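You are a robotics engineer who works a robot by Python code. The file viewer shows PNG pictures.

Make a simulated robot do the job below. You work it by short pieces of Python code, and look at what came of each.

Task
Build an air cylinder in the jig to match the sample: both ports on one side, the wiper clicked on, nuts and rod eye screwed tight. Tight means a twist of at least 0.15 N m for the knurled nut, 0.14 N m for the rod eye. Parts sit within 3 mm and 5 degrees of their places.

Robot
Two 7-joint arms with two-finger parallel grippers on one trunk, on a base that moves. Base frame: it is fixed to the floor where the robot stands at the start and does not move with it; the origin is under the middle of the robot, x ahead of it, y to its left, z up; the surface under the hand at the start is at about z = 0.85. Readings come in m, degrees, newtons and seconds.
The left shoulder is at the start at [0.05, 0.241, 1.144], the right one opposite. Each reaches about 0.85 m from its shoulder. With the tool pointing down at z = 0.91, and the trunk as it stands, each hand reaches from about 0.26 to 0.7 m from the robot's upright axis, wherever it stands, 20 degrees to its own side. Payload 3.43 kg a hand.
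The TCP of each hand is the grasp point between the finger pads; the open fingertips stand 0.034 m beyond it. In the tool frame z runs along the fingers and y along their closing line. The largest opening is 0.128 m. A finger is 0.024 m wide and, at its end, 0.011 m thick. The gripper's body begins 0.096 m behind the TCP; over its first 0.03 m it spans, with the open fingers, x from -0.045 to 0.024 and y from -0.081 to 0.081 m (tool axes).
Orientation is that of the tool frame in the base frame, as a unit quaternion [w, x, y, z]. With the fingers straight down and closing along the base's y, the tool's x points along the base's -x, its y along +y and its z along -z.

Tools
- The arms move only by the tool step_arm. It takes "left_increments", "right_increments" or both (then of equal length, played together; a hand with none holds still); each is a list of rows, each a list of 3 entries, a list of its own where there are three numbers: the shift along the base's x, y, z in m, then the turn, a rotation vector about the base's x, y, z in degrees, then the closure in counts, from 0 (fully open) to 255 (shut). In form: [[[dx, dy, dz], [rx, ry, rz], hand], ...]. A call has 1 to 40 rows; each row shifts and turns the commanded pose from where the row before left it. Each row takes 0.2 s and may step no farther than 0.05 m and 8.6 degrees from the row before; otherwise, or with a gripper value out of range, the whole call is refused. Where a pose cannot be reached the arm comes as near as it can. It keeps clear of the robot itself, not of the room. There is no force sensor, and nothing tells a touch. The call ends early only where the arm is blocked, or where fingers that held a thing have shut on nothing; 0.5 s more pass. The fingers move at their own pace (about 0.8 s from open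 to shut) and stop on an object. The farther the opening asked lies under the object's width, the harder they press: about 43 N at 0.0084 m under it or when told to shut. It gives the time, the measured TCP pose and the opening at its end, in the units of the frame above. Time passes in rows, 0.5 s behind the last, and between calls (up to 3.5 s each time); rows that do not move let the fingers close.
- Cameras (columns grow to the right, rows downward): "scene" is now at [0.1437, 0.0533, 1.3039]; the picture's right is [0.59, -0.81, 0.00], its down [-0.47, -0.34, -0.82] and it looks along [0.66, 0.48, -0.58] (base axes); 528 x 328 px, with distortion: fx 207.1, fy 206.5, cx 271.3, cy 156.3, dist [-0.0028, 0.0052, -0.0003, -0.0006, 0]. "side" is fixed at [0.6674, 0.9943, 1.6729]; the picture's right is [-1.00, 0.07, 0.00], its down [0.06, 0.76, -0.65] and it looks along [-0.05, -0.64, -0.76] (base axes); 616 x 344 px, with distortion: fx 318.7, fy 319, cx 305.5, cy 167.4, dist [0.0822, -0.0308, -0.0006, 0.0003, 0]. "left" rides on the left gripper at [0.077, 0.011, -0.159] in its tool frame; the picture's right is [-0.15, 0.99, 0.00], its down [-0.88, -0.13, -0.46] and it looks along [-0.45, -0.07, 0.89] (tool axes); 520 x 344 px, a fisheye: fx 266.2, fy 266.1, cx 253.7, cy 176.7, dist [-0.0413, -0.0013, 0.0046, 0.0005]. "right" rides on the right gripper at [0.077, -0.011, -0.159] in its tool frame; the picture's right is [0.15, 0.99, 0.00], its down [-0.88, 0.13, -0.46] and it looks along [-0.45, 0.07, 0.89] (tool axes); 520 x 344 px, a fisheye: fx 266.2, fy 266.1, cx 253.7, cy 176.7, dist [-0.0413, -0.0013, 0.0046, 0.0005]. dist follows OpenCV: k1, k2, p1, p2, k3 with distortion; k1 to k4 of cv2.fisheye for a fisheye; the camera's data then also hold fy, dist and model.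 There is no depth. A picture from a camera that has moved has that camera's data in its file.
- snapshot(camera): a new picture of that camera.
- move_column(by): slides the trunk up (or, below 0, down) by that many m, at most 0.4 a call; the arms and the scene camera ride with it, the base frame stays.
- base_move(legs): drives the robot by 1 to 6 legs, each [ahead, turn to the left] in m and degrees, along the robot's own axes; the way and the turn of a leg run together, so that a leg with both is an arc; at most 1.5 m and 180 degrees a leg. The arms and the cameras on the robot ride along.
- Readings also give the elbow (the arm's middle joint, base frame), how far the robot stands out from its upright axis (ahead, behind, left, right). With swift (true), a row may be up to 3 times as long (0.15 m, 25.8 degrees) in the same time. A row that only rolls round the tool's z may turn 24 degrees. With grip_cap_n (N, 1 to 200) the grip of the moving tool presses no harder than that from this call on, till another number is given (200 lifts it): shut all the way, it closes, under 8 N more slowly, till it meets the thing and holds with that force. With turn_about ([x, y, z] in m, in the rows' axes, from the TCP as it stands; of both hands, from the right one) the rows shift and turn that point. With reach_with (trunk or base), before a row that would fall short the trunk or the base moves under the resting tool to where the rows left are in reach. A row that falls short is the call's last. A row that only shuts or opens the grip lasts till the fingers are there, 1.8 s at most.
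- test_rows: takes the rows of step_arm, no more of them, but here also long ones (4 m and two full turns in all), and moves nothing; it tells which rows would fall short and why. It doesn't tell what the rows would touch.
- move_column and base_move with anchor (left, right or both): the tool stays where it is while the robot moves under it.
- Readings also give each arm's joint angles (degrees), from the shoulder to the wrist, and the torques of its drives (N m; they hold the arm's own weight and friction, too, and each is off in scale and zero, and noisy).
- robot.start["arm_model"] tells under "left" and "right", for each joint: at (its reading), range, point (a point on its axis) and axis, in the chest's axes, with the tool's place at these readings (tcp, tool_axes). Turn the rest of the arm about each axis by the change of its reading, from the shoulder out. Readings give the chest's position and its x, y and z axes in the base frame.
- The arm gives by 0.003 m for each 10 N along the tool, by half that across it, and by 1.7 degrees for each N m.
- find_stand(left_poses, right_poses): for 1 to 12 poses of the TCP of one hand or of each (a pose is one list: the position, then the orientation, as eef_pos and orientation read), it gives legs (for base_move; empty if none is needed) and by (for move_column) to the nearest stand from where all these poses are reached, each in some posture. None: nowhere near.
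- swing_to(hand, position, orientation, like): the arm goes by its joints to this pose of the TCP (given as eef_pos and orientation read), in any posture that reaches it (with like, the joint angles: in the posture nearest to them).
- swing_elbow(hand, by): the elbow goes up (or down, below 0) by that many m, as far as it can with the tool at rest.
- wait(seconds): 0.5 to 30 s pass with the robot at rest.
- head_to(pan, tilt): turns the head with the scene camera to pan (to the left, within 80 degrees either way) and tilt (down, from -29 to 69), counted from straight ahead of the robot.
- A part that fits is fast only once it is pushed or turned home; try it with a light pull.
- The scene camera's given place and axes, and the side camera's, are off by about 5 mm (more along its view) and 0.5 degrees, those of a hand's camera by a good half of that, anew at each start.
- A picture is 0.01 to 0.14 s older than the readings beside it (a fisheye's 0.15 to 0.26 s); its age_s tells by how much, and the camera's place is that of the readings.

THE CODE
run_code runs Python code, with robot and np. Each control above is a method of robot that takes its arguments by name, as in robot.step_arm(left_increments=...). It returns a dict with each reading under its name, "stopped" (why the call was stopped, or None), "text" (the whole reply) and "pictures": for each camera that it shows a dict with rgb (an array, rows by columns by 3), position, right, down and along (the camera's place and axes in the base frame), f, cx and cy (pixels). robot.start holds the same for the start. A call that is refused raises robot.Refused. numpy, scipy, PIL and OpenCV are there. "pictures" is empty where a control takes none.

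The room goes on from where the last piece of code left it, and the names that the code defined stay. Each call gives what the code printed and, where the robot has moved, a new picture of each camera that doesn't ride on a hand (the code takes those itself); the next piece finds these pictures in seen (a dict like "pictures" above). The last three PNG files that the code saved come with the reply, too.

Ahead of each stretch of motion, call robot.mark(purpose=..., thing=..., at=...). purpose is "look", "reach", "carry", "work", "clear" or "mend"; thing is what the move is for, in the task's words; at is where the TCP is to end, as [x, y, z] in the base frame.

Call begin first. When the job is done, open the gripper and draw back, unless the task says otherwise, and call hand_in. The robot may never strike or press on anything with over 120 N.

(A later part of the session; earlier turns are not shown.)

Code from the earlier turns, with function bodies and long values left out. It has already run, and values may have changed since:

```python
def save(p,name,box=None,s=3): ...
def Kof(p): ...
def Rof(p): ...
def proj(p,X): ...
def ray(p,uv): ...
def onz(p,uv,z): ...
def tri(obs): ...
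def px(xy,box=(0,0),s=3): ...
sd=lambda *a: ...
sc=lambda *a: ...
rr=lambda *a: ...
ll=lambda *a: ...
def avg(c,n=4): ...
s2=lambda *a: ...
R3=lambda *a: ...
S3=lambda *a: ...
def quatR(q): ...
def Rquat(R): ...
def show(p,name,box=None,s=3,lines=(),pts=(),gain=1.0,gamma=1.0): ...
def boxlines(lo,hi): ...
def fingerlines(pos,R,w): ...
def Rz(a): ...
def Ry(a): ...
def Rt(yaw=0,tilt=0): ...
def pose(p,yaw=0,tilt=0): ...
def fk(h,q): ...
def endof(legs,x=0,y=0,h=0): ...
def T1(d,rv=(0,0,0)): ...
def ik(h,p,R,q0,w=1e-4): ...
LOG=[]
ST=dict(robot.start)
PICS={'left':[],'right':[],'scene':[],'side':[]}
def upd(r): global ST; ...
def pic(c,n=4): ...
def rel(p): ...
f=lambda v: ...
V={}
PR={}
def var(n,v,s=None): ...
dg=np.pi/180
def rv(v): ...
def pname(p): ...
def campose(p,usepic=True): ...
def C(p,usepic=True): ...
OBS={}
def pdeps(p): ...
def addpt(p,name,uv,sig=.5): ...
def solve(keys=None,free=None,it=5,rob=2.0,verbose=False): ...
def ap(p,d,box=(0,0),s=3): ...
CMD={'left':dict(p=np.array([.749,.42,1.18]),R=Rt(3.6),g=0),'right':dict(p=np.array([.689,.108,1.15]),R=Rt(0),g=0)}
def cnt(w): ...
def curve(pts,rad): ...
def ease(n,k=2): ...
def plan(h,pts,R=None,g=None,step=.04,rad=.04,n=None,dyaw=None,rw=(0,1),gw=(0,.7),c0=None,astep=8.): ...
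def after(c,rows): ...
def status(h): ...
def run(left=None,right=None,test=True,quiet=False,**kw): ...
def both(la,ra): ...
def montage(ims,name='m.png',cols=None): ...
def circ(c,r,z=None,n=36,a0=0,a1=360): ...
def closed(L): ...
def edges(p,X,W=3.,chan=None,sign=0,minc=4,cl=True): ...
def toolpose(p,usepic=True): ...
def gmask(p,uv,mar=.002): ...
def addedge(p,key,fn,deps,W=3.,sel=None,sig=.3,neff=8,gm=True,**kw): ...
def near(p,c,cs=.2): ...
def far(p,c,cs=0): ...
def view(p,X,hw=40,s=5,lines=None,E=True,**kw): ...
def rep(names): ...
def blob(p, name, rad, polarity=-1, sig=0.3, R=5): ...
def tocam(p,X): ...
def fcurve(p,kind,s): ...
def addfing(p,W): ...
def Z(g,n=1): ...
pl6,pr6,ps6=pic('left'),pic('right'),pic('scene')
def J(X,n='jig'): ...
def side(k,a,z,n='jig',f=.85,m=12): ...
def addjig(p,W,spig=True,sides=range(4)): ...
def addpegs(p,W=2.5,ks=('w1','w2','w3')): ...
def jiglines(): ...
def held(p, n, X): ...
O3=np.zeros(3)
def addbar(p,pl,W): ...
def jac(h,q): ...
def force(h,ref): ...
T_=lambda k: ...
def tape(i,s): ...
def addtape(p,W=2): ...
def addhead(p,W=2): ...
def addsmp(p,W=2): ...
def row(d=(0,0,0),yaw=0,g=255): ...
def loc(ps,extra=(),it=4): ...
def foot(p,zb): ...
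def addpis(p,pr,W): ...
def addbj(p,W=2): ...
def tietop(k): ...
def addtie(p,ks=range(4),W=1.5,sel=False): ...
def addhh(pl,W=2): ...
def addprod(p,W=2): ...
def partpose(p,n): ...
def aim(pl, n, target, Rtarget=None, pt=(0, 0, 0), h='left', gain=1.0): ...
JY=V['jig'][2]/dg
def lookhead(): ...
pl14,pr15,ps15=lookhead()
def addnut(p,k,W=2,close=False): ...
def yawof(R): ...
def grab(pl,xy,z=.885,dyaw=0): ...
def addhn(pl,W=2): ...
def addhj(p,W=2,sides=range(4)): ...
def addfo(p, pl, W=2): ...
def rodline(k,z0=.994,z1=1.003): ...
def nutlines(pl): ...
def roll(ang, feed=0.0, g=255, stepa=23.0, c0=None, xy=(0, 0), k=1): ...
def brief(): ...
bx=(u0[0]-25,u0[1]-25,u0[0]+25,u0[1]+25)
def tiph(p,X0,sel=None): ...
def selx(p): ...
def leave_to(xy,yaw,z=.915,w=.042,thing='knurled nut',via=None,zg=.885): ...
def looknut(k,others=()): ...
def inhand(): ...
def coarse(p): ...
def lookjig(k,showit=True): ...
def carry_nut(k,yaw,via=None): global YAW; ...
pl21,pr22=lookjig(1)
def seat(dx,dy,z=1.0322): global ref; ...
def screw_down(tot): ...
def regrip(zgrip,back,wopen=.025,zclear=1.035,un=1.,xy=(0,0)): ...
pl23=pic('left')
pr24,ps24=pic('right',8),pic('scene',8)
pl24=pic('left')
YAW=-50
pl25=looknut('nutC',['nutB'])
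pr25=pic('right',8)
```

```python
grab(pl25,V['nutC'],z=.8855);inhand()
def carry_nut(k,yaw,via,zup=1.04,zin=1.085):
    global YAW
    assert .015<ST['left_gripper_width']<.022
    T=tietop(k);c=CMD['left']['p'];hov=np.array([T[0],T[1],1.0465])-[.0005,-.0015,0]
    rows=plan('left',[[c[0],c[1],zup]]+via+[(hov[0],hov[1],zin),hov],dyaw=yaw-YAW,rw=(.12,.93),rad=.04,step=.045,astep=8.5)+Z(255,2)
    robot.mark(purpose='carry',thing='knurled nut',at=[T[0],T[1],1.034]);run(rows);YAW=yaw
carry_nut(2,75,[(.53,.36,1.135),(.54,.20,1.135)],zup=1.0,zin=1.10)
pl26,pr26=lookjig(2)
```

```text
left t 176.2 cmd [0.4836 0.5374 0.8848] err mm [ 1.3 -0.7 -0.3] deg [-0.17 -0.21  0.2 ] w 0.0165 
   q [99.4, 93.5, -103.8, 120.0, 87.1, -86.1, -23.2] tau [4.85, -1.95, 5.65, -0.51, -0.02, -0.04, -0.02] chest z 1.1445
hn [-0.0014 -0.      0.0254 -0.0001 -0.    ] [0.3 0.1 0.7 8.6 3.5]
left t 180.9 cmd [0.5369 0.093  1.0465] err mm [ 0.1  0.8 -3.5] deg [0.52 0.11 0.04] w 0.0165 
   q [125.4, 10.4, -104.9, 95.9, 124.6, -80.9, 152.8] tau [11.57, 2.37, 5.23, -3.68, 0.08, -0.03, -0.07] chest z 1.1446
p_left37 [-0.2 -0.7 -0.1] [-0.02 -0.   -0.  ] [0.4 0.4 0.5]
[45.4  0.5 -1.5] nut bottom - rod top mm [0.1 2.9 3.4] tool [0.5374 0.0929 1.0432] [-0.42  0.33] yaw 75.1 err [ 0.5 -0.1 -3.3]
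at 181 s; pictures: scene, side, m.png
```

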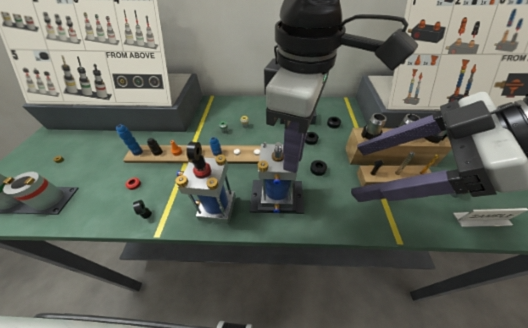

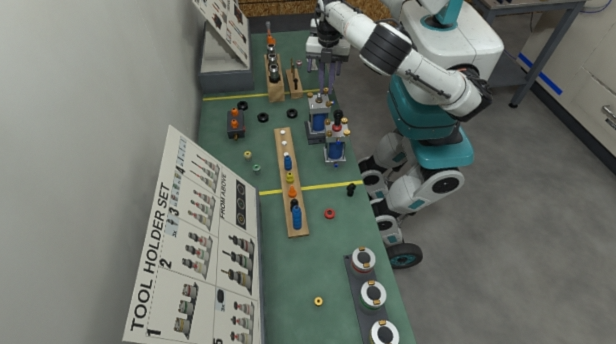

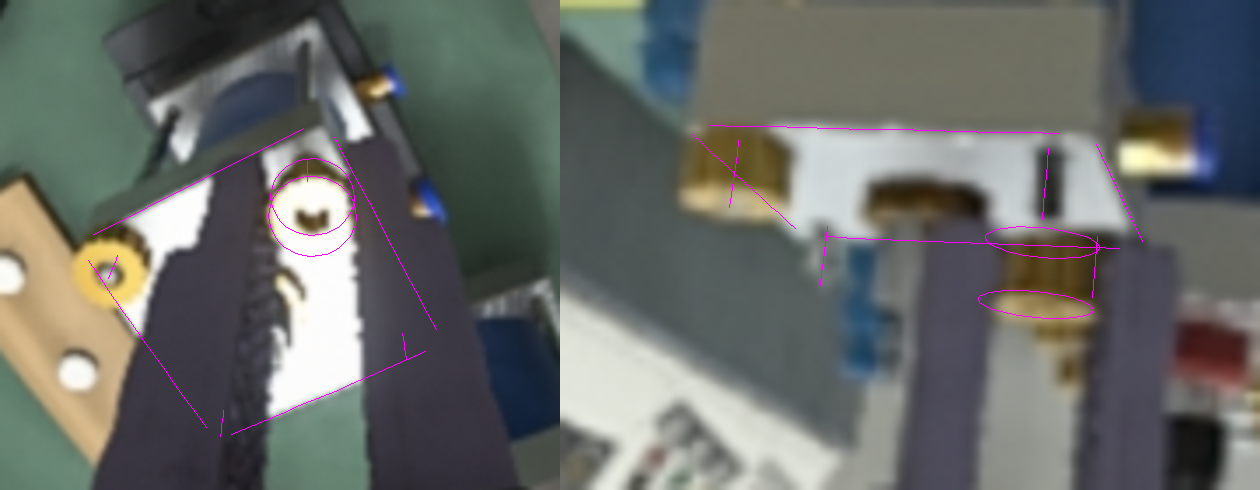

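```python
CMD['left']['p']=CMD['left']['p']+[0,0,-.002]
def roll_ecc(ang,feed,ex,stepa=23.):
    rows=roll(ang,feed,stepa=stepa);R=CMD['left']['R']
    for r in rows:
        R2=rv(np.array(r[1])*dg)@R;d=-(R2-R)@[ex,0,0];r[0][0]+=float(d[0]);r[0][1]+=float(d[1]);R=R2
    return rows
def first_stroke(k):
    T=tietop(k);robot.mark(purpose='work',thing='knurled nut',at=[T[0],T[1],1.03])
    a=min(330,(ST['left_joint angles'][6]+165)/.97)
    try: run(roll_ecc(a,.9,V['hn'][0])+Z(255),quiet=True)
    except robot.Refused as e:
        print(e);run(roll_ecc(a,.9,V['hn'][0])+Z(255),quiet=True,swift=True)
    brief();return a
seat(-.2,-2.9)
if ST['left_eef_pos'][2]<1.036:
    pl=pic('left');print(tiph(pl,held(pl,'hn',O3)[0],selx(pl)))
    tot=first_stroke(2);YAW-=tot
pl27,pr27=pic('left'),pic('right');print(tiph(pl27,held(pl27,'hn',O3)[0],selx(pl27)))
montage([show(pl27,None,bx,6),view(pr27,V['prod']-[0.0,0,.025],(50,25),6,lines=[],gamma=.7)])
```

```text
t 182.5 cmdz 1.0322 z 1.0404 err [ 1.1 -2.9  8.2] [ 0.33 -0.03  0.14] w 0.0165 j7 153.0 tau7 0.02 F [  0.7  -0.9 -15.1]
(np.float64(-6.0), np.float64(9.61))
at 183 s; pictures: scene, side, m.png
```

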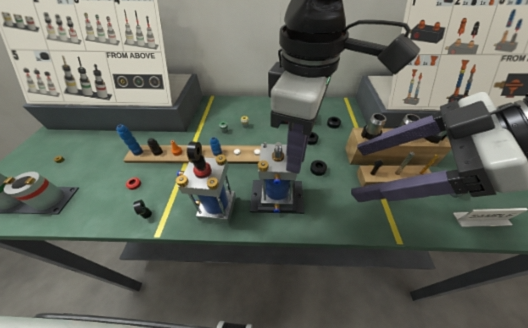

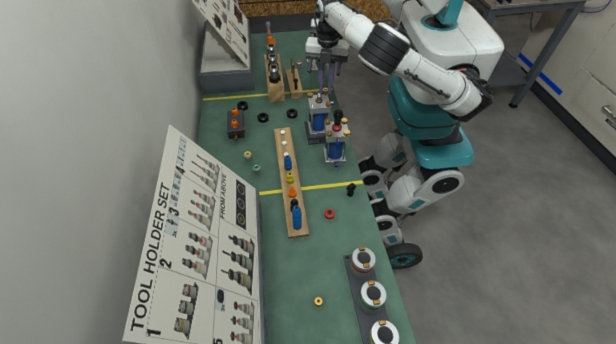

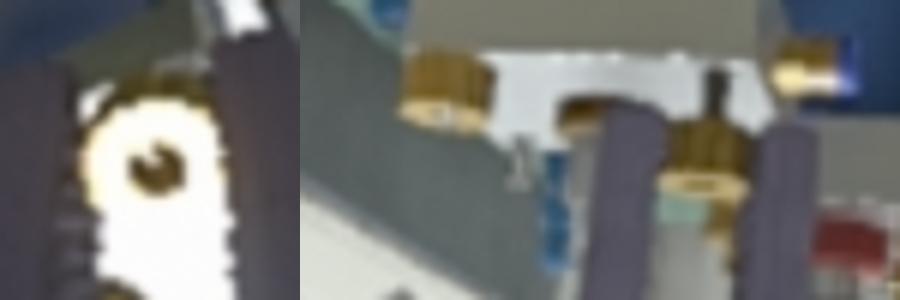

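```python
inhand();pl27,pr27=lookjig(2);print(ST['left_joint angles'],ST['left_eef_pos'],LOG[-2]['left_eef_pos'],ST['chest position'],LOG[-2]['chest position'])
```

```text
hn [-0.0015  0.      0.0253 -0.0014 -0.    ] [0.3 0.1 0.7 8.7 3.5]
p_left40 [-0.1  0.5  0.4] [ 0.02 -0.    0.01] [0.4 0.5 0.5]
[27.2  3.5  1. ] nut bottom - rod top mm [ 1.4 -1.6 -0.2] tool [0.5385 0.0883 1.0395] [-0.26  0.24] yaw 75.2 err [ 1.9 -1.8  7.3]
[124.7, 9.6, -105.0, 95.3, 124.0, -80.4, 153.0] [0.5378, 0.0872, 1.0404] [0.537, 0.0938, 1.043] [0.1557, 0.1012, 1.1453] [0.1564, 0.1013, 1.1446]
at 183 s; pictures: m.png
```

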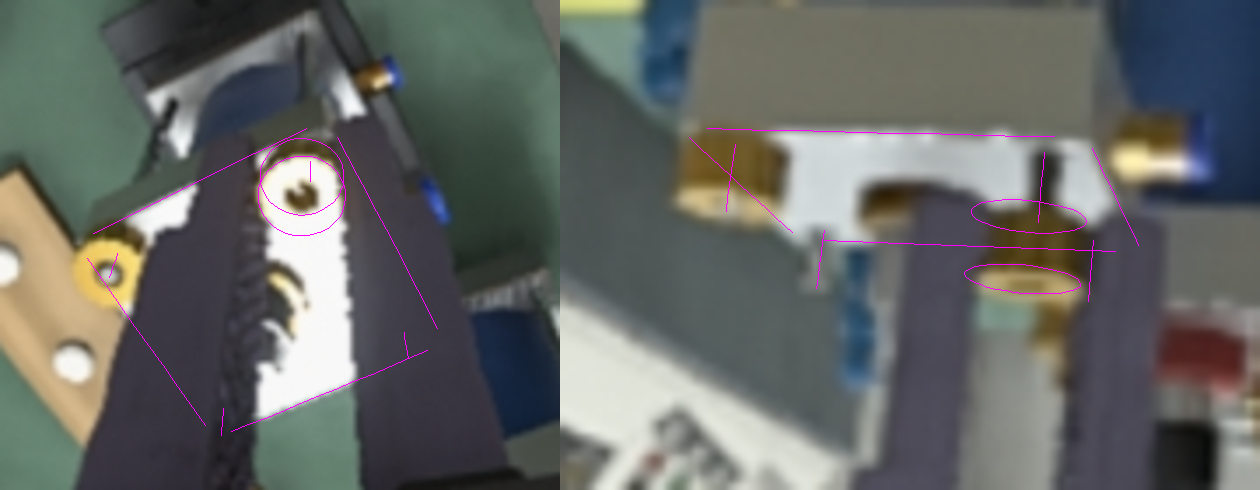

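```python
T=tietop(2);robot.mark(purpose='mend',thing='knurled nut',at=[T[0],T[1],1.034])
run([row((0,0,3.5)),row((0,0,3.5)),row((-.7,.8,0)),row((-.6,.8,-.5)),row((0,0,-1.5)),row((0,0,-1.5))]+Z(255),quiet=True);brief()
pl27,pr27=lookjig(2,False)
```

```text
t 184.0 cmdz 1.0357 z 1.0349 err [ 2.1 -0.6 -0.8] [0.42 0.04 0.04] w 0.0165 j7 153.3 tau7 0.03 F [ 0.4 -0.6 -1.3]
p_left41 [-0.7  0.4  0.9] [ 0.   -0.01 -0.01] [0.4 0.4 0.5]
[31.  0.  1.] nut bottom - rod top mm [ 0.9  0.5 -2.8] tool [0.5381 0.0904 1.0368] [-0.42  0.33] yaw 75.1 err [ 2.8 -1.3  1.1]
at 184 s; pictures: scene, side
```

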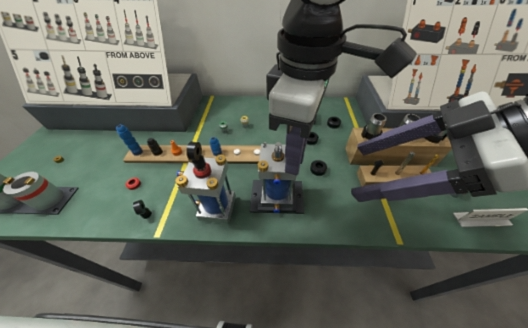

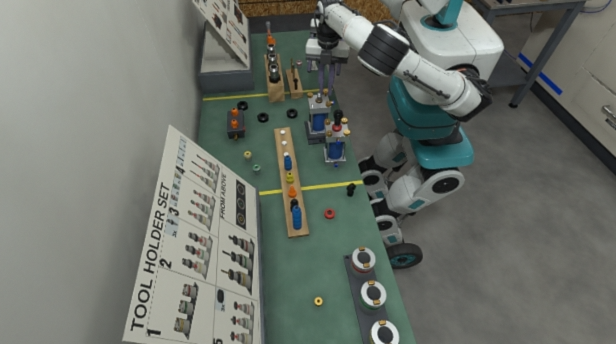

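```python
robot.mark(purpose='work',thing='knurled nut',at=[T[0],T[1],1.03])
run([row((-.3,-.1,-1.5)),row((-.3,0,-1.7)),row((0,0,-1.))],quiet=True);brief()
tot=first_stroke(2);YAW-=tot
pl27,pr27=pic('left'),pic('right');print(tot,tiph(pl27,held(pl27,'hn',O3)[0],selx(pl27)));inhand()
montage([show(pl27,None,bx,6),view(pr27,V['prod']-[0.0,0,.025],(50,25),6,lines=[],gamma=.7)])
```

```text
t 184.8 cmdz 1.0315 z 1.0317 err [ 2.7 -0.9  0.2] [ 0.4  -0.12  0.04] w 0.0165 j7 153.7 tau7 0.01 F [-1.4  1.7 -0.7]
t 188.4 cmdz 1.0306 z 1.0304 err [ 2.3 -0.5 -0.2] [0.22 0.22 0.39] w 0.0165 j7 -165.3 tau7 -0.04 F [-1.7 -1.7  1.6]
328.55670103092785 (np.float64(-1.7), np.float64(9.16))
hn [-0.0014 -0.0001  0.0254 -0.0002 -0.    ] [0.3 0.1 0.7 8.7 3.5]
at 188 s; pictures: scene, side, m.png
```

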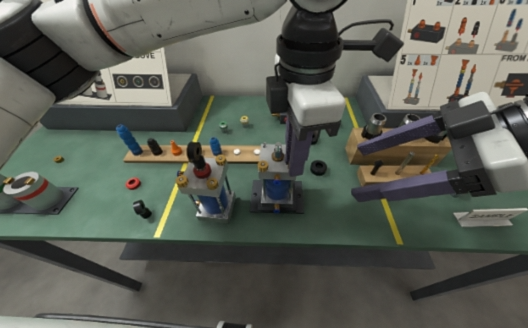

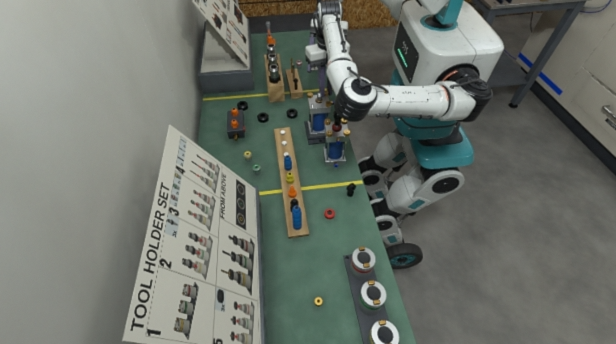

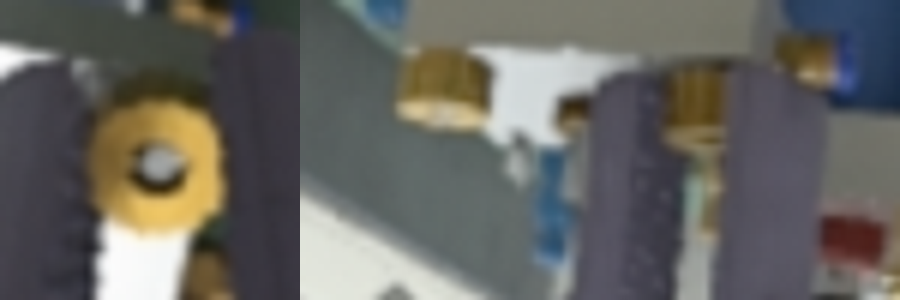

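```python
def screw_down(tot,ex=0.,final=1510):
    global YAW
    for i in range(3):
        zg=1.0340-tot/360*1e-3;xy=(CMD['left']['R']@[ex,0,0])[:2]*1e3 if i==0 else (0,0)
        run(regrip(zg,330,un=1. if i else 1.5,xy=xy)+roll(330,1.7),quiet=True);tot+=330;print(round(tot),end=' ');brief()
    zg=1.0342-tot/360*1e-3;a=final-tot
    run(regrip(zg,300)+roll(a,1.2),quiet=True);tot+=a;YAW+=300-a;print(round(tot),end=' ');brief()
    while ST['left_joint torques'][6]>-.3 and ST['left_joint angles'][6]>-140:
        run(roll(30,.05),quiet=True);tot+=30;YAW-=30;print(round(tot),end=' ');brief()
    return tot
tot=screw_down(tot,V['hn'][0])
pl28,pr28=pic('left'),pic('right');print(tiph(pl28,held(pl28,'hn',O3)[0],selx(pl28)),YAW,yawof(CMD['left']['R']))
montage([show(pl28,None,bx,6),view(pr28,V['prod']-[0.0,0,.025],(50,25),6,lines=[],gamma=.7)])
```

```text
659 t 196.4 cmdz 1.0314 z 1.031 err [ 2.6  0.3 -0.4] [0.25 0.06 0.23] w 0.0174 j7 -165.3 tau7 -0.04 F [-3.6 -3.5  1.5]
989 t 205.0 cmdz 1.0305 z 1.032 err [2.9 0.6 1.5] [0.47 0.18 0.23] w 0.0176 j7 -165.5 tau7 -0.06 F [-1.8 -2.6 -1.4]
1319 t 213.8 cmdz 1.0296 z 1.0308 err [ 2.5 -2.9  1.2] [ 0.43 -0.08  0.14] w 0.0165 j7 -165.3 tau7 -0.06 F [-4.6 -0.5  1.2]
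1510 t 221.1 cmdz 1.0293 z 1.0314 err [ 3.7 -0.3  2.1] [-0.46 -0.08  1.11] w 0.0167 j7 -57.9 tau7 -0.52 F [-4.5  2.8  1.8]
(np.float64(0.6), np.float64(9.38)) -145.00000000000006 -144.999339078306
at 221 s; pictures: scene, side, m.png
```

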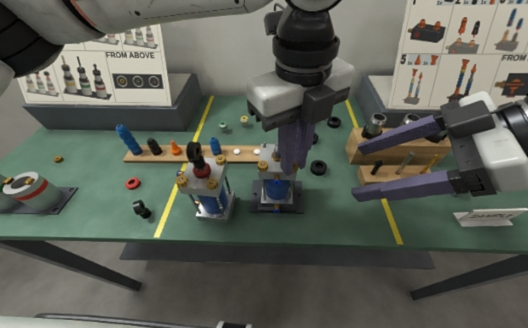

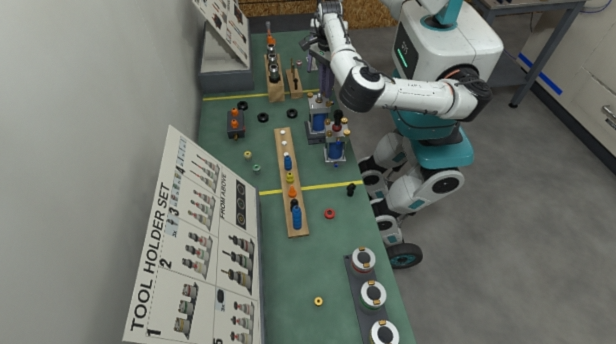

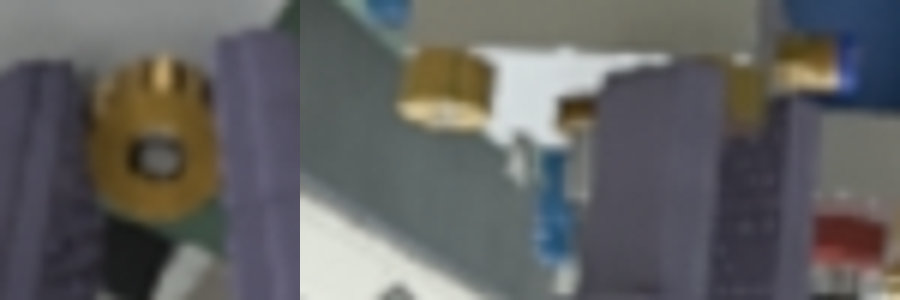

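```python
DONE=[3,1,2]
leave_to(V['nutD'],-30,via=[(.60,.22,1.12),(.61,.34,1.11)]);YAW=-30
pl29=looknut('nutD',['nutB'])
im=view(pl29,V['nutD'],(60,50),3);im.save('n.png')
assert np.std(OBS[(pname(pl29),'nutDo')]['f']())*.3<.4 and len(OBS[(pname(pl29),'nutDo')]['E'])>18
grab(pl29,V['nutD'],z=.8855);inhand()
carry_nut(0,95,[(.615,.30,1.095)])
pl30,pr30=lookjig(0)
```

```text
23
left t 226.7 cmd [0.6193 0.7295 0.916 ] err mm [ 2.1 -0.4  0.4] deg [ 0.09 -0.2   0.57] w 0.0419 
   q [98.4, 67.9, -102.3, 51.3, 95.5, -88.2, -46.7] tau [10.54, -1.87, 4.77, -1.03, -0.02, -0.08, -0.06] chest z 1.1435
nut [0.6205 0.73   0.8591] tool [0.62   0.7282 0.917 ] [ 0.0039 -0.0032 -1.    ] err [ 0.7554 -1.2562  1.0225] res 0.2045380522414726
p_left45 [ 0.4 -0.5 -0.3] [ 0.02 -0.02 -0.01] [0.4 0.3 0.6]
left t 228.7 cmd [0.6196 0.7313 0.8845] err mm [ 1.  -2.5 -0.4] deg [ 0.2  -0.23  0.46] w 0.0176 
   q [93.7, 67.6, -101.9, 50.6, 96.8, -84.1, -47.2] tau [10.42, -1.49, 4.64, -1.36, -0.02, -0.01, -0.01] chest z 1.1435
hn [ 0.0008 -0.      0.0256  0.0002 -0.    ] [0.3 0.1 0.7 8.6 3.5]
left t 233.4 cmd [0.5875 0.1506 1.0465] err mm [ 3.8 -1.  -0.6] deg [0.07 0.19 0.35] w 0.0176 
   q [117.0, 19.0, -99.6, 92.0, 115.4, -89.4, 165.8] tau [12.48, 1.0, 5.84, -3.3, 0.08, -0.12, -0.08] chest z 1.1454
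p_left47 [-1.1 -0.4  1.5] [ 0.09 -0.04  0.09] [0.3 0.3 0.5]
[37.3 -1.5 -0.5] nut bottom - rod top mm [ 1.5 -1.1  5.5] tool [0.5894 0.1485 1.0455] [-0.01  0.48] yaw 95.4 err [ 1.9 -2.1 -1. ]
at 233 s; pictures: scene, side, n.png, m.png
```

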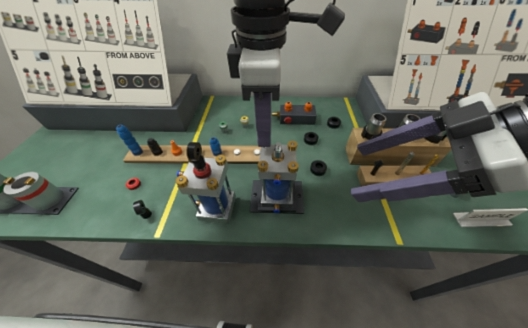

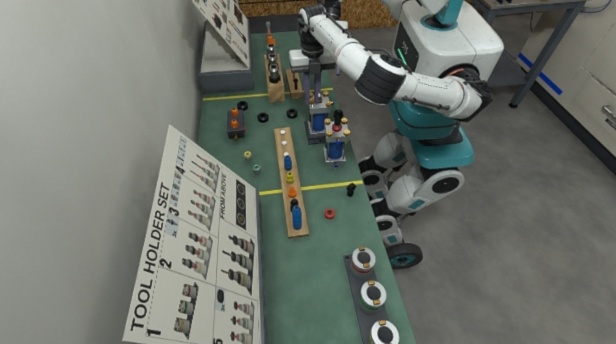

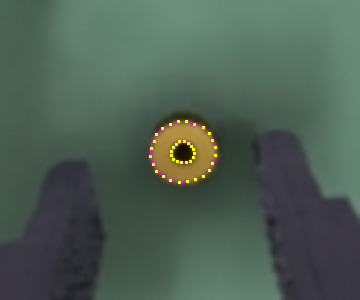

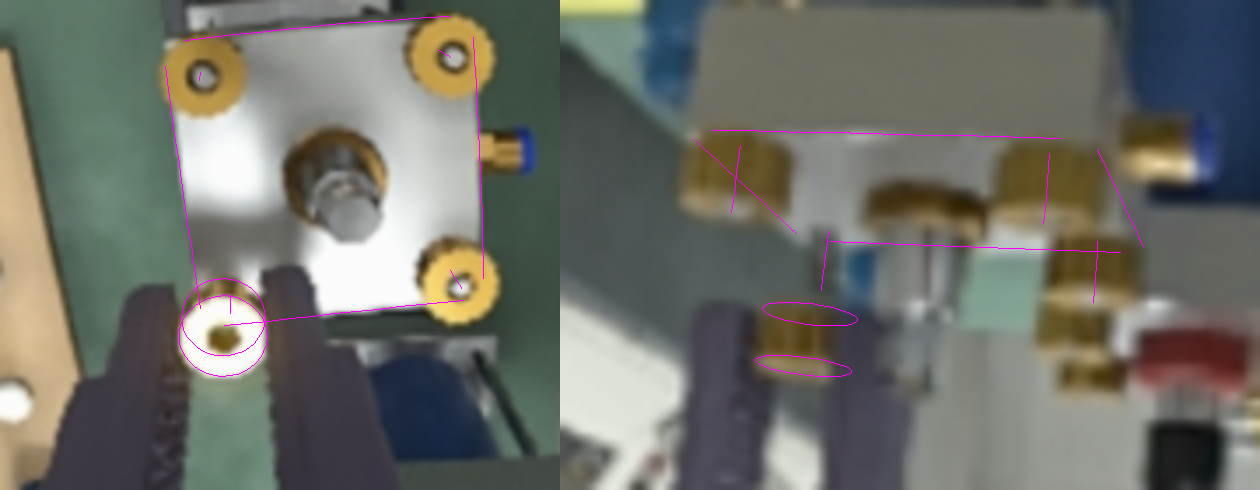

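```python
ref=dict(ST);z0=ST['left_eef_pos'][2]
run([row((-.7,.5,-.8)),row((-.7,.5,-1.3))]+[row((0,0,-1.7))]*5,quiet=True);brief()
if z0-ST['left_eef_pos'][2]>.008:
    run([row((0,0,-1.7))]*2+[row((0,0,-.6))],quiet=True);brief()
    tot=first_stroke(0);YAW-=tot
    pl31,pr31=pic('left'),pic('right');print(tot,tiph(pl31,held(pl31,'hn',O3)[0],selx(pl31)));inhand()
    montage([show(pl31,None,bx,6),view(pr31,V['prod']-[0.0,0,.025],(50,25),6,lines=[],gamma=.7)])
else: lookjig(0)
```

```text
t 235.1 cmdz 1.0359 z 1.0386 err [ 3.9 -1.4  2.7] [-0.25  0.18  0.35] w 0.0176 j7 166.3 tau7 0.02 F [-0.2  2.1 -8.1]
p_left48 [-0.8 -0.8  0.5] [ 0.03 -0.    0.07] [0.3 0.3 0.5]
[42.9 -1.  -1. ] nut bottom - rod top mm [-0.3  0.1 -0.5] tool [0.5875 0.15   1.0394] [0.11 0.08] yaw 95.4 err [ 1.4 -1.6  3.5]
at 235 s; pictures: scene, side, m.png
```

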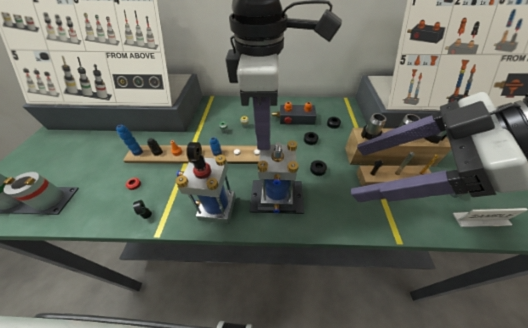

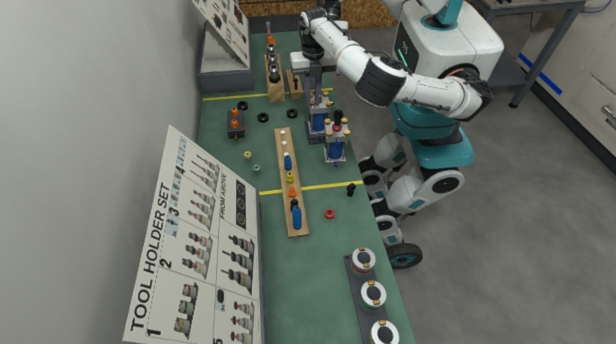

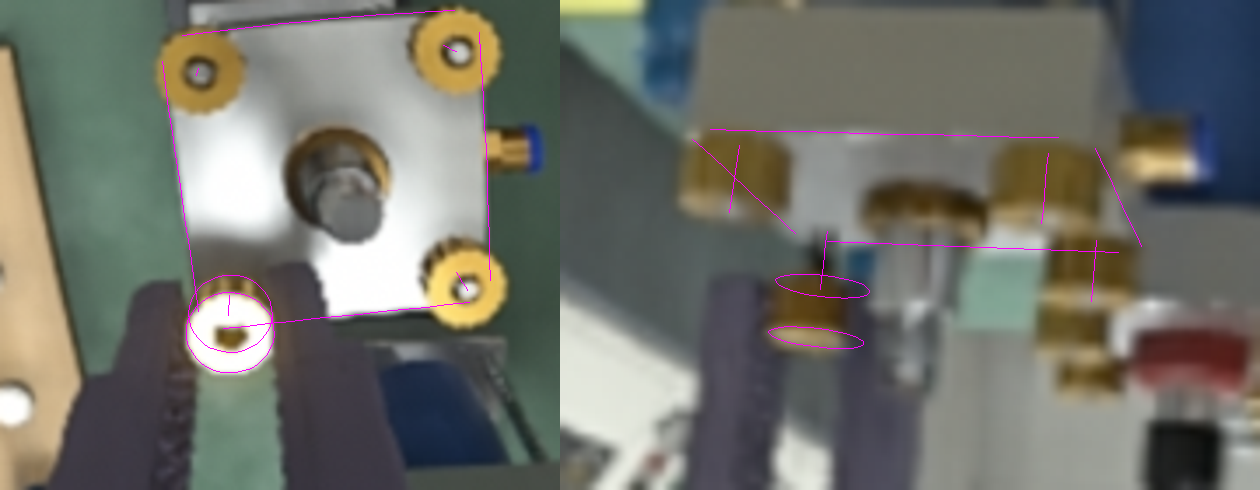

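```python
T=tietop(0);robot.mark(purpose='work',thing='knurled nut',at=[T[0],T[1],1.03])
rows=roll_ecc(24,0,V['hn'][0],stepa=8.3)
for r in rows: r[0][0]+=.0002/len(rows);r[0][1]+=-.0008/len(rows)
run(rows+Z(255),quiet=True);YAW-=24;brief()
pl31,pr31=lookjig(0,False)
```

```text
t 236.2 cmdz 1.0359 z 1.0354 err [ 1.6 -0.7 -0.5] [0.3  0.   0.52] w 0.0176 j7 143.8 tau7 -0.03 F [-0.1 -0.  -0.5]
p_left49 [-0.4 -1.7  0.1] [-0.05  0.01  0.03] [0.3 0.3 0.7]
[29.5 -0.5 -2. ] nut bottom - rod top mm [ 1.1 -1.8 -4.6] tool [0.5892 0.1478 1.0354] [0.22 0.47] yaw 71.6 err [ 2.6 -3.  -0.5]
at 236 s; pictures: scene, side
```

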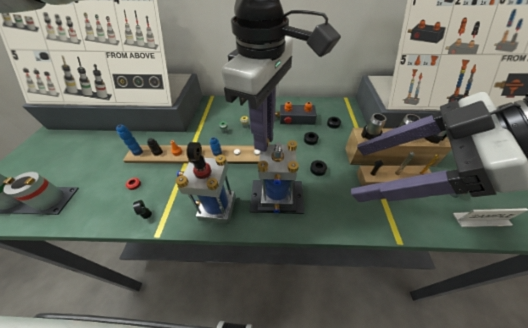

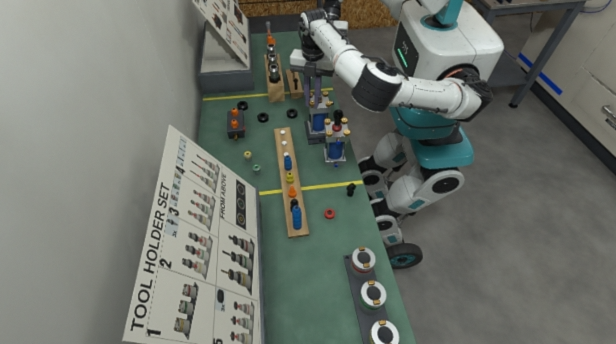

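```python
for k in list(OBS):
    if k[0]==pname(pl31): OBS.pop(k)
run([row((0,0,-1.8)),row((0,0,-1.9))],quiet=True);brief()
tot=first_stroke(0);YAW-=tot
pl31=pic('left');th=tiph(pl31,held(pl31,'hn',O3)[0],selx(pl31));print(tot,th);inhand()
assert ST['left_eef_pos'][2]<1.0355
tot=screw_down(tot,V['hn'][0],1500)
pl32,pr32=pic('left'),pic('right');print(tiph(pl32,held(pl32,'hn',O3)[0],selx(pl32)),YAW,yawof(CMD['left']['R']))
montage([show(pl32,None,bx,6),view(pr32,V['prod']-[0.0,0,.025],(50,25),6,lines=[],gamma=.7)])
```

```text
t 236.8 cmdz 1.0322 z 1.0345 err [ 3.1 -0.6  2.3] [0.14 0.03 0.61] w 0.0176 j7 143.9 tau7 -0.01 F [-0.2  2.5 -1.4]
t 240.3 cmdz 1.0313 z 1.0317 err [2.8 0.2 0.4] [0.07 0.24 0.04] w 0.0176 j7 -171.2 tau7 -0.1 F [-2.1 -0.1 -2.8]
318.45360824742266 (np.float64(-2.0), np.float64(9.44))
hn [ 0.0004  0.0001  0.0256  0.0001 -0.0001] [0.3 0.1 0.7 8.6 3.5]
648 t 248.2 cmdz 1.0314 z 1.0317 err [2.8 0.2 0.3] [0.   0.15 0.2 ] w 0.0176 j7 -171.3 tau7 -0.07 F [-0.8 -0.3 -0.1]
978 t 257.2 cmdz 1.0305 z 1.0302 err [ 4.7 -1.2 -0.3] [-0.06  0.05  0.45] w 0.0166 j7 -171.1 tau7 -0.07 F [-1.1  2.4  2.5]
1308 t 265.8 cmdz 1.0296 z 1.0308 err [2.8 1.1 1.2] [0.32 0.21 0.46] w 0.0176 j7 -171.2 tau7 -0.05 F [-0.8 -3.  -2. ]
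1500 t 272.8 cmdz 1.0294 z 1.0296 err [ 3.3 -0.3  0.2] [-0.36  0.14  0.84] w 0.0175 j7 -64.1 tau7 -0.27 F [-2.5 -0.7 -2.3]
1530 t 273.5 cmdz 1.0293 z 1.0307 err [ 2.4 -1.7  1.4] [-0.11 -0.04  1.17] w 0.0171 j7 -92.8 tau7 -0.48 F [-3.4  2.  -0.2]
(np.float64(1.4), np.float64(9.03)) -169.00000000000006 -169.00015233226515
at 274 s; pictures: scene, side, m.png
```

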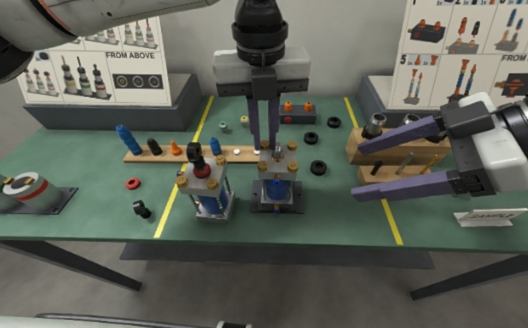

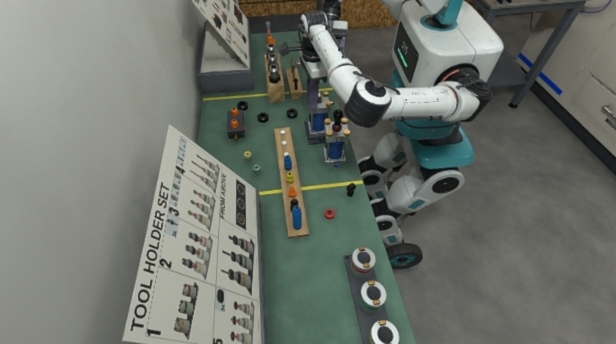

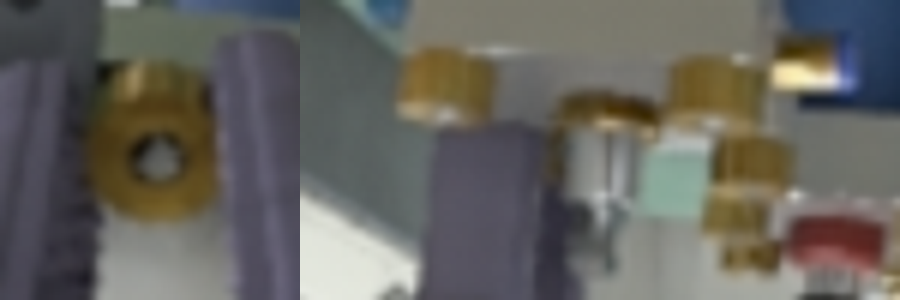

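```python
DONE=[0,1,2,3]
leave_to(V['wiper'],JY-90,w=.054,thing='wiper',z=.918);YAW=JY-90
pl33,pr33=pic('left'),pic('right',8)
Wp=V['wiper'];print(Wp)
montage([view(pl33,Wp,(40,35),6,lines=[closed(circ(Wp,.0085)),closed(circ(Wp,.0155,.849))]),view(pl33,Wp,(30,35),6,lines=[]),view(pr33,V['prod']-[0.015,0,.02],(55,35),6,lines=[],gamma=.8)])
```

```text
16
left t 277.6 cmd [0.5614 0.4819 0.919 ] err mm [ 1.  -1.1 -0.1] deg [-0.2  -0.55  0.57] w 0.0542 
   q [100.3, 74.7, -100.0, 109.9, 92.3, -89.0, -51.0] tau [8.9, -1.52, 6.17, -0.79, 0.03, -0.09, -0.06] chest z 1.1442
[0.5626 0.4824 0.8606]
at 278 s; pictures: scene, side, m.png
```

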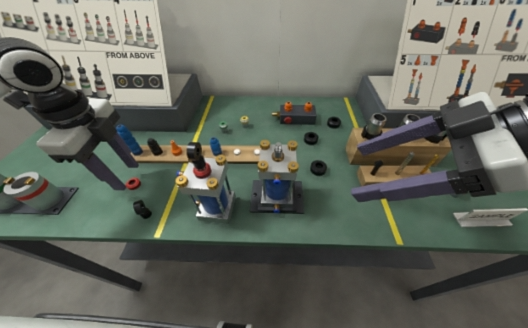

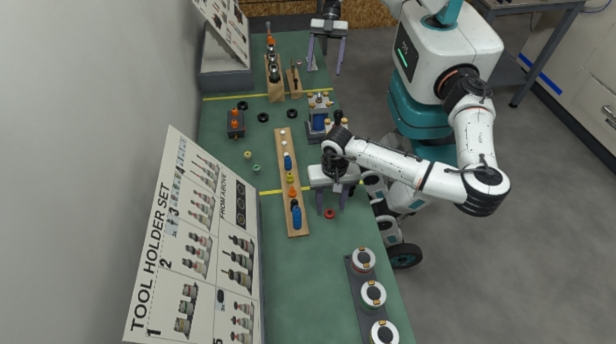

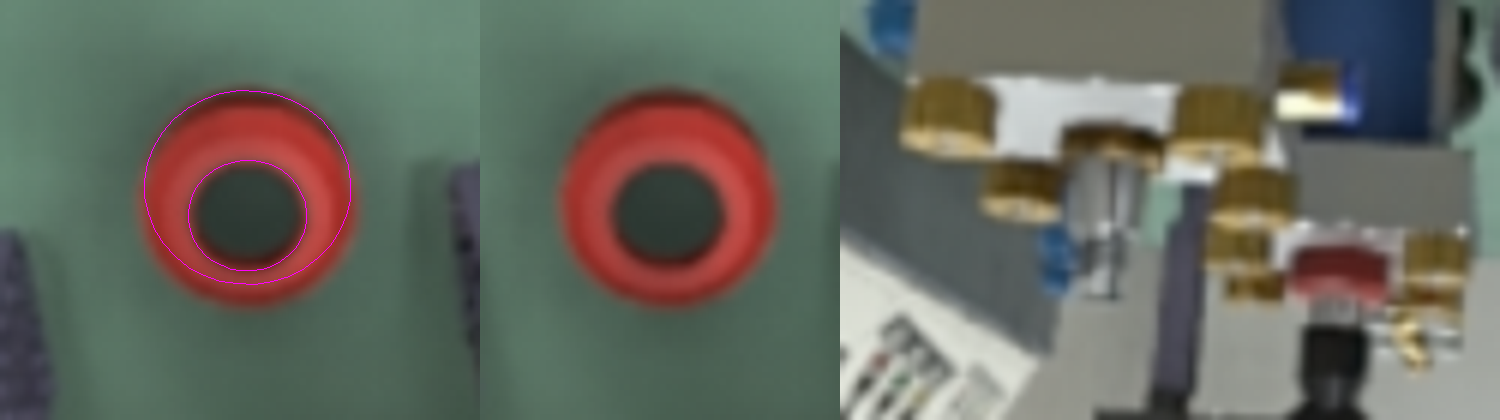

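```python
var('wG',[.0083,.016,.004],[.0005,.0005,.001])
def addwip(p,W):
    addedge(p,'wi',lambda:circ(V['wiper'],V['wG'][0],n=24),['wiper','wG'],W,chan=(1,-.5,0),sign=1,neff=5)
    addedge(p,'wo',lambda:circ(V['wiper'],V['wG'][1],V['wiper'][2]-V['wG'][2]),['wiper','wG'],W,chan=(1,-1,0),sign=-1,sel=far(p,V['wiper'],-.1))
    addedge(p,'wb',lambda:circ(V['wiper'],V['wG'][1],V['ztab'][0]),['wiper','wG','ztab'],W,chan=(0,1,0),sign=1,sel=near(p,V['wiper'],.3))
for W in(2.5,1.5):
    addtape(pl33,W);addwip(pl33,W)
    for p in(PICS['left'][0],PICS['left'][1],pl6,pl25): addwip(p,W)
    addhj(pr33,W+1,(2,3));addjig(pr33,W+1,sides=(0,2,3));addpegs(pr33,ks=('w1','w3'));addtape(pr33,W)
    SD=solve(it=3)
rep(['m_left','wiper','wG','ztab','hj','hjz','jig','tie',pname(pl33)]);print(toolpose(pl33)[0],toolpose(pl33)[1][:,2])
# piston rod tip and bushing in the last views over the jig
var('prod2',[*V['hj'][:2],1.0276],[.001,.001,.001]);var('bossz',.998,.002)
for p in(pl21,pl30,PICS['left'][48],PICS['left'][23],pl14):
    addedge(p,'prod2',lambda:circ(V['prod2'],V['hpG'][2],n=24),['prod2','hpG'],1.5,minc=5,neff=5,sel=far(p,V['prod2'],-.2))
    addedge(p,'boss2',lambda:circ(V['hj'],V['boss'][0],V['bossz'][0]),['hj','boss','bossz'],1.5,chan=(-.5,0,1),sign=1,minc=10,sel=lambda X,p=p:far(p,V['prod2'],0)(X)&near(p,V['prod2'],-.7)(X))
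SD=solve(it=3);rep(['prod2','bossz','hj','hjz','hpG'])
montage([view(pl33,Wp,30,5)]+[view(p,V['prod2'],30,5) for p in(pl21,pl30,PICS['left'][23],pl14)])
```

```text
m_left [ 1.1 -4.3  0.4] [ 0.07 -0.3   0.19] [0.1 0.3 0.4]
wiper [0.5627 0.4824 0.8611] [0.5 0.4 0.5]
wG [0.0078 0.0153 0.0024] [0.1 0.1 0.4]
ztab [0.8485] [0.4]
hj [0.5626 0.1207 0.0633] [0.3 0.3 2. ]
hjz [0.9917] [0.3]
jig [0.5624 0.1202 0.0608] [0.3 0.3 1.6]
tie [0.0271 1.0038 0.002 ] [0.  0.4 0.1]
p_left53 [0.4 0.1 0.2] [-0.01  0.    0.03] [0.4 0.5 0.7]
[0.5624 0.482  0.9185] [ 0.0018  0.0037 -1.    ]
prod2 [0.5627 0.1208 1.0276] [0.3 0.3 0.4]
bossz [0.9978] [0.7]
hj [0.5625 0.1206 0.0633] [0.3 0.3 2. ]
hjz [0.9917] [0.3]
hpG [0.0235 0.1269 0.005 ] [0.1 0.8 0.1]
at 278 s; pictures: m.png
```

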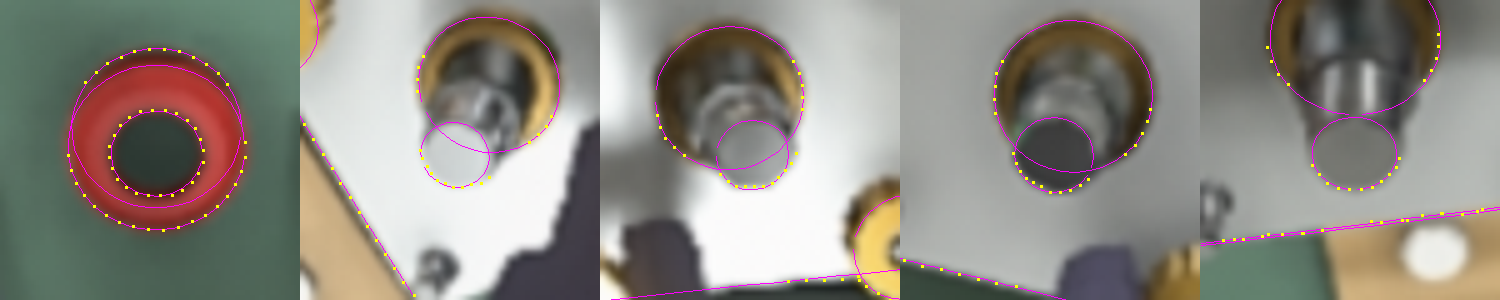

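```python
grab(pl33,V['wiper'],z=.8848)
var('hw',[0,0,.0237,0,0],[.002,.0002,.0007,.4*dg,.2*dg])
def addhw(pl,W=2):
    addedge(pl,'hwi',lambda:held(pl,'hw',circ(O3,V['wG'][0],n=24)),['hw'],W,chan=(1,-1,0),sign=1,neff=5,gm=False)
    addedge(pl,'hwo',lambda:held(pl,'hw',circ(O3,V['wG'][1],-V['wG'][2],a0=-50,a1=50,n=14)),['hw'],W,chan=(1,-1,0),sign=-1,cl=False,neff=3,gm=False)
pl34=pic('left')
for W in(3,1.5): addhw(pl34,W);loc([pl34],['hw'])
rep(['hw']);print(toolpose(pl34)[0])
assert .027<ST['left_gripper_width']<.034
c=CMD['left']['p'];HC=V['hj'][:2].copy();hov=np.array([HC[0]-.0012,HC[1]+.0005,1.063])
robot.mark(purpose='carry',thing='wiper',at=[HC[0],HC[1],1.028])
run(plan('left',[[c[0],c[1],1.03],(.60,.33,1.125),(.585,.20,1.125),(hov[0],hov[1],1.11),hov],rad=.04,step=.04)+Z(255,2))
def lookc(n,Hh,lines,showit=True):
    pl,pr=pic('left'),pic('right');b=coarse(pl)
    for W in(2,1.5):
        bs=[addhj(pl,W),addhj(pr,W+1,(2,3))];addtape(pl,W);addpegs(pl)
        for j in DONE: addedge(pl,'dn%d'%j,lambda j=j:circ(tietop(j),V['nutR'][0],V['hjz'][0]+.0101,n=24),['jig','tie','hjz','nutR'],W,chan=(1,0,-1),sign=-1,minc=8,neff=4,sel=far(pl,tietop(j),0))
        addjig(pr,W+1,sides=(0,2,3));addpegs(pr,ks=('w1','w3'));addtape(pr,W)
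        if n=='hw': addhw(pl,W)
        loc([pl,pr],bs)
    t,R=partpose(pl,n);tt,RR=toolpose(pl);rep([pname(pl)])
    print('top',t,'bottom - head centre mm',np.round((t+R@[0,0,-Hh]-[*V['hj'][:2],V['hjz'][0]])*1e3,1),'tool',tt,np.round(RR[:2,2]/dg,2),'err',np.round((tt-CMD['left']['p'])*1e3,1))
    L=lines(pl)+[closed(circ(tietop(j),.0094,1.0018)) for j in DONE]+[closed(circ(V['prod2'],.005))]
    if showit: montage([view(pl,[.563,.12,1.01],(75,70),3.5,lines=L),view(pr,V['prod']-[0.0,0,.015],(50,35),7,lines=lines(pl),gamma=.8)])
    return pl,pr
WH=.0122
wl=lambda pl:[closed(held(pl,'hw',circ(O3,r,z))) for r,z in((.0078,0),(.0155,-WH))]
pl35,pr35=lookc('hw',WH,wl)
```

```text
left t 279.7 cmd [0.5616 0.4822 0.8853] err mm [ 1.7 -1.9  0.5] deg [-0.12 -0.47  0.57] w 0.0296 
   q [96.3, 74.5, -101.4, 109.6, 89.6, -84.4, -51.0] tau [8.37, -0.91, 5.99, -0.57, -0.01, -0.02, -0.01] chest z 1.1442
hw [ 0.0015  0.0001  0.0236 -0.0007  0.    ] [0.3 0.1 0.6 6.7 3.5]
[0.5631 0.4823 0.887 ]
left t 283.6 cmd [0.5613 0.1211 1.063 ] err mm [ 3.1 -0.2 -2. ] deg [-0.12 -0.47  0.57] w 0.0296 
   q [117.6, 15.9, -95.3, 93.4, 116.5, -91.1, -9.4] tau [12.15, 1.05, 5.52, -3.5, 0.02, -0.15, -0.07] chest z 1.1432
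p_left55 [-1.1  0.6  0.5] [-0.02 -0.   -0.04] [0.3 0.4 0.4]
top [0.5623 0.1226 1.0378] bottom - head centre mm [-0.2  2.  33.9] tool [0.5623 0.1211 1.0615] [0.21 0.1 ] err [ 0.9 -0.  -1.5]
at 284 s; pictures: scene, side, m.png
```

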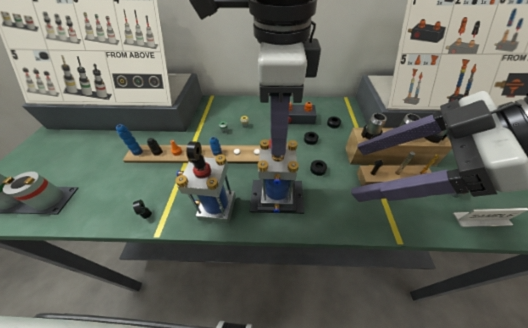

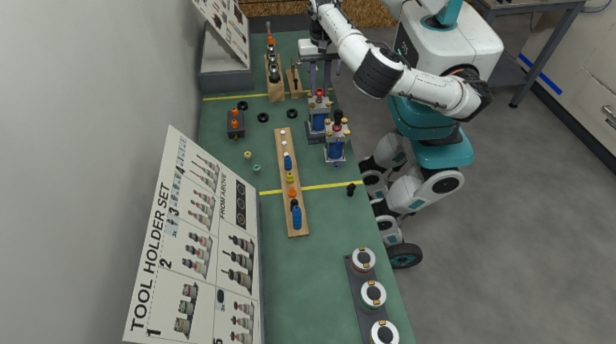

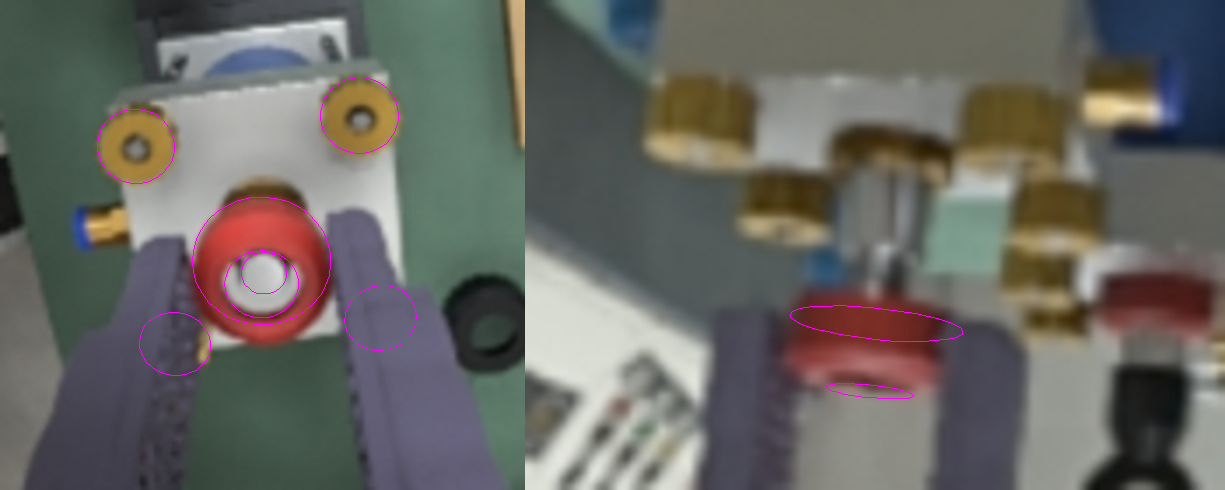

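```python
PR['hw'][1][2]=.002
def addhwr(pr,pl,W):
    c=held(pl,'hw',O3)[0]
    addedge(pr,'hwb',lambda:held(pl,'hw',circ(O3,V['wG'][1],-WH,n=60)),['hw',pname(pl)],W,chan=(0,.5,.5),sign=1,sel=near(pr,c,.75),neff=20)
for W in(3.5,1.5): addhwr(pr35,pl35,W);loc([pl34,pl35,pr35],['hw'])
rep(['hw']);t,R=partpose(pl35,'hw');off=(t+R@[0,0,-.006]-[*V['prod2'][:2],V['hjz'][0]+WH-.006])*1e3;print(off)
ref=dict(ST);z0=ST['left_eef_pos'][2]
run([row((-off[0]/2,-off[1]/2,-1)),row((-off[0]/2,-off[1]/2,-2))]+[row((0,0,-2.5))]*6+[row((0,0,-1.5))],quiet=True);brief()
if z0-ST['left_eef_pos'][2]>.017:
    run([row((0,0,-2.))]*6+Z(255),quiet=True);brief()
pl36,pr36=lookc('hw',WH,wl)
```

```text
hw [ 0.0008  0.      0.0252 -0.0026 -0.0001] [0.2 0.1 0.5 6.5 3.5]
[-0.3526  1.0265 31.925 ]
t 285.8 cmdz 1.0435 z 1.0422 err [ 2.6  1.  -1.3] [-0.12 -0.47  0.57] w 0.0296 j7 -8.5 tau7 -0.01 F [-0.1 -0.8 -1.1]
t 287.3 cmdz 1.0315 z 1.0313 err [ 0.7  1.1 -0.2] [-0.12 -0.47  0.57] w 0.0296 j7 -8.0 tau7 0.01 F [-0.6 -0.4 -1.9]
p_left56 [-0.9  0.   2.3] [-0.05 -0.08 -0.04] [0.3 0.3 0.4]
top [0.5627 0.1214 1.0076] bottom - head centre mm [0.2 0.8 3.7] tool [0.5627 0.1205 1.0328] [0.2  0.15] err [1.  0.4 1.3]
at 287 s; pictures: scene, side, m.png
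```

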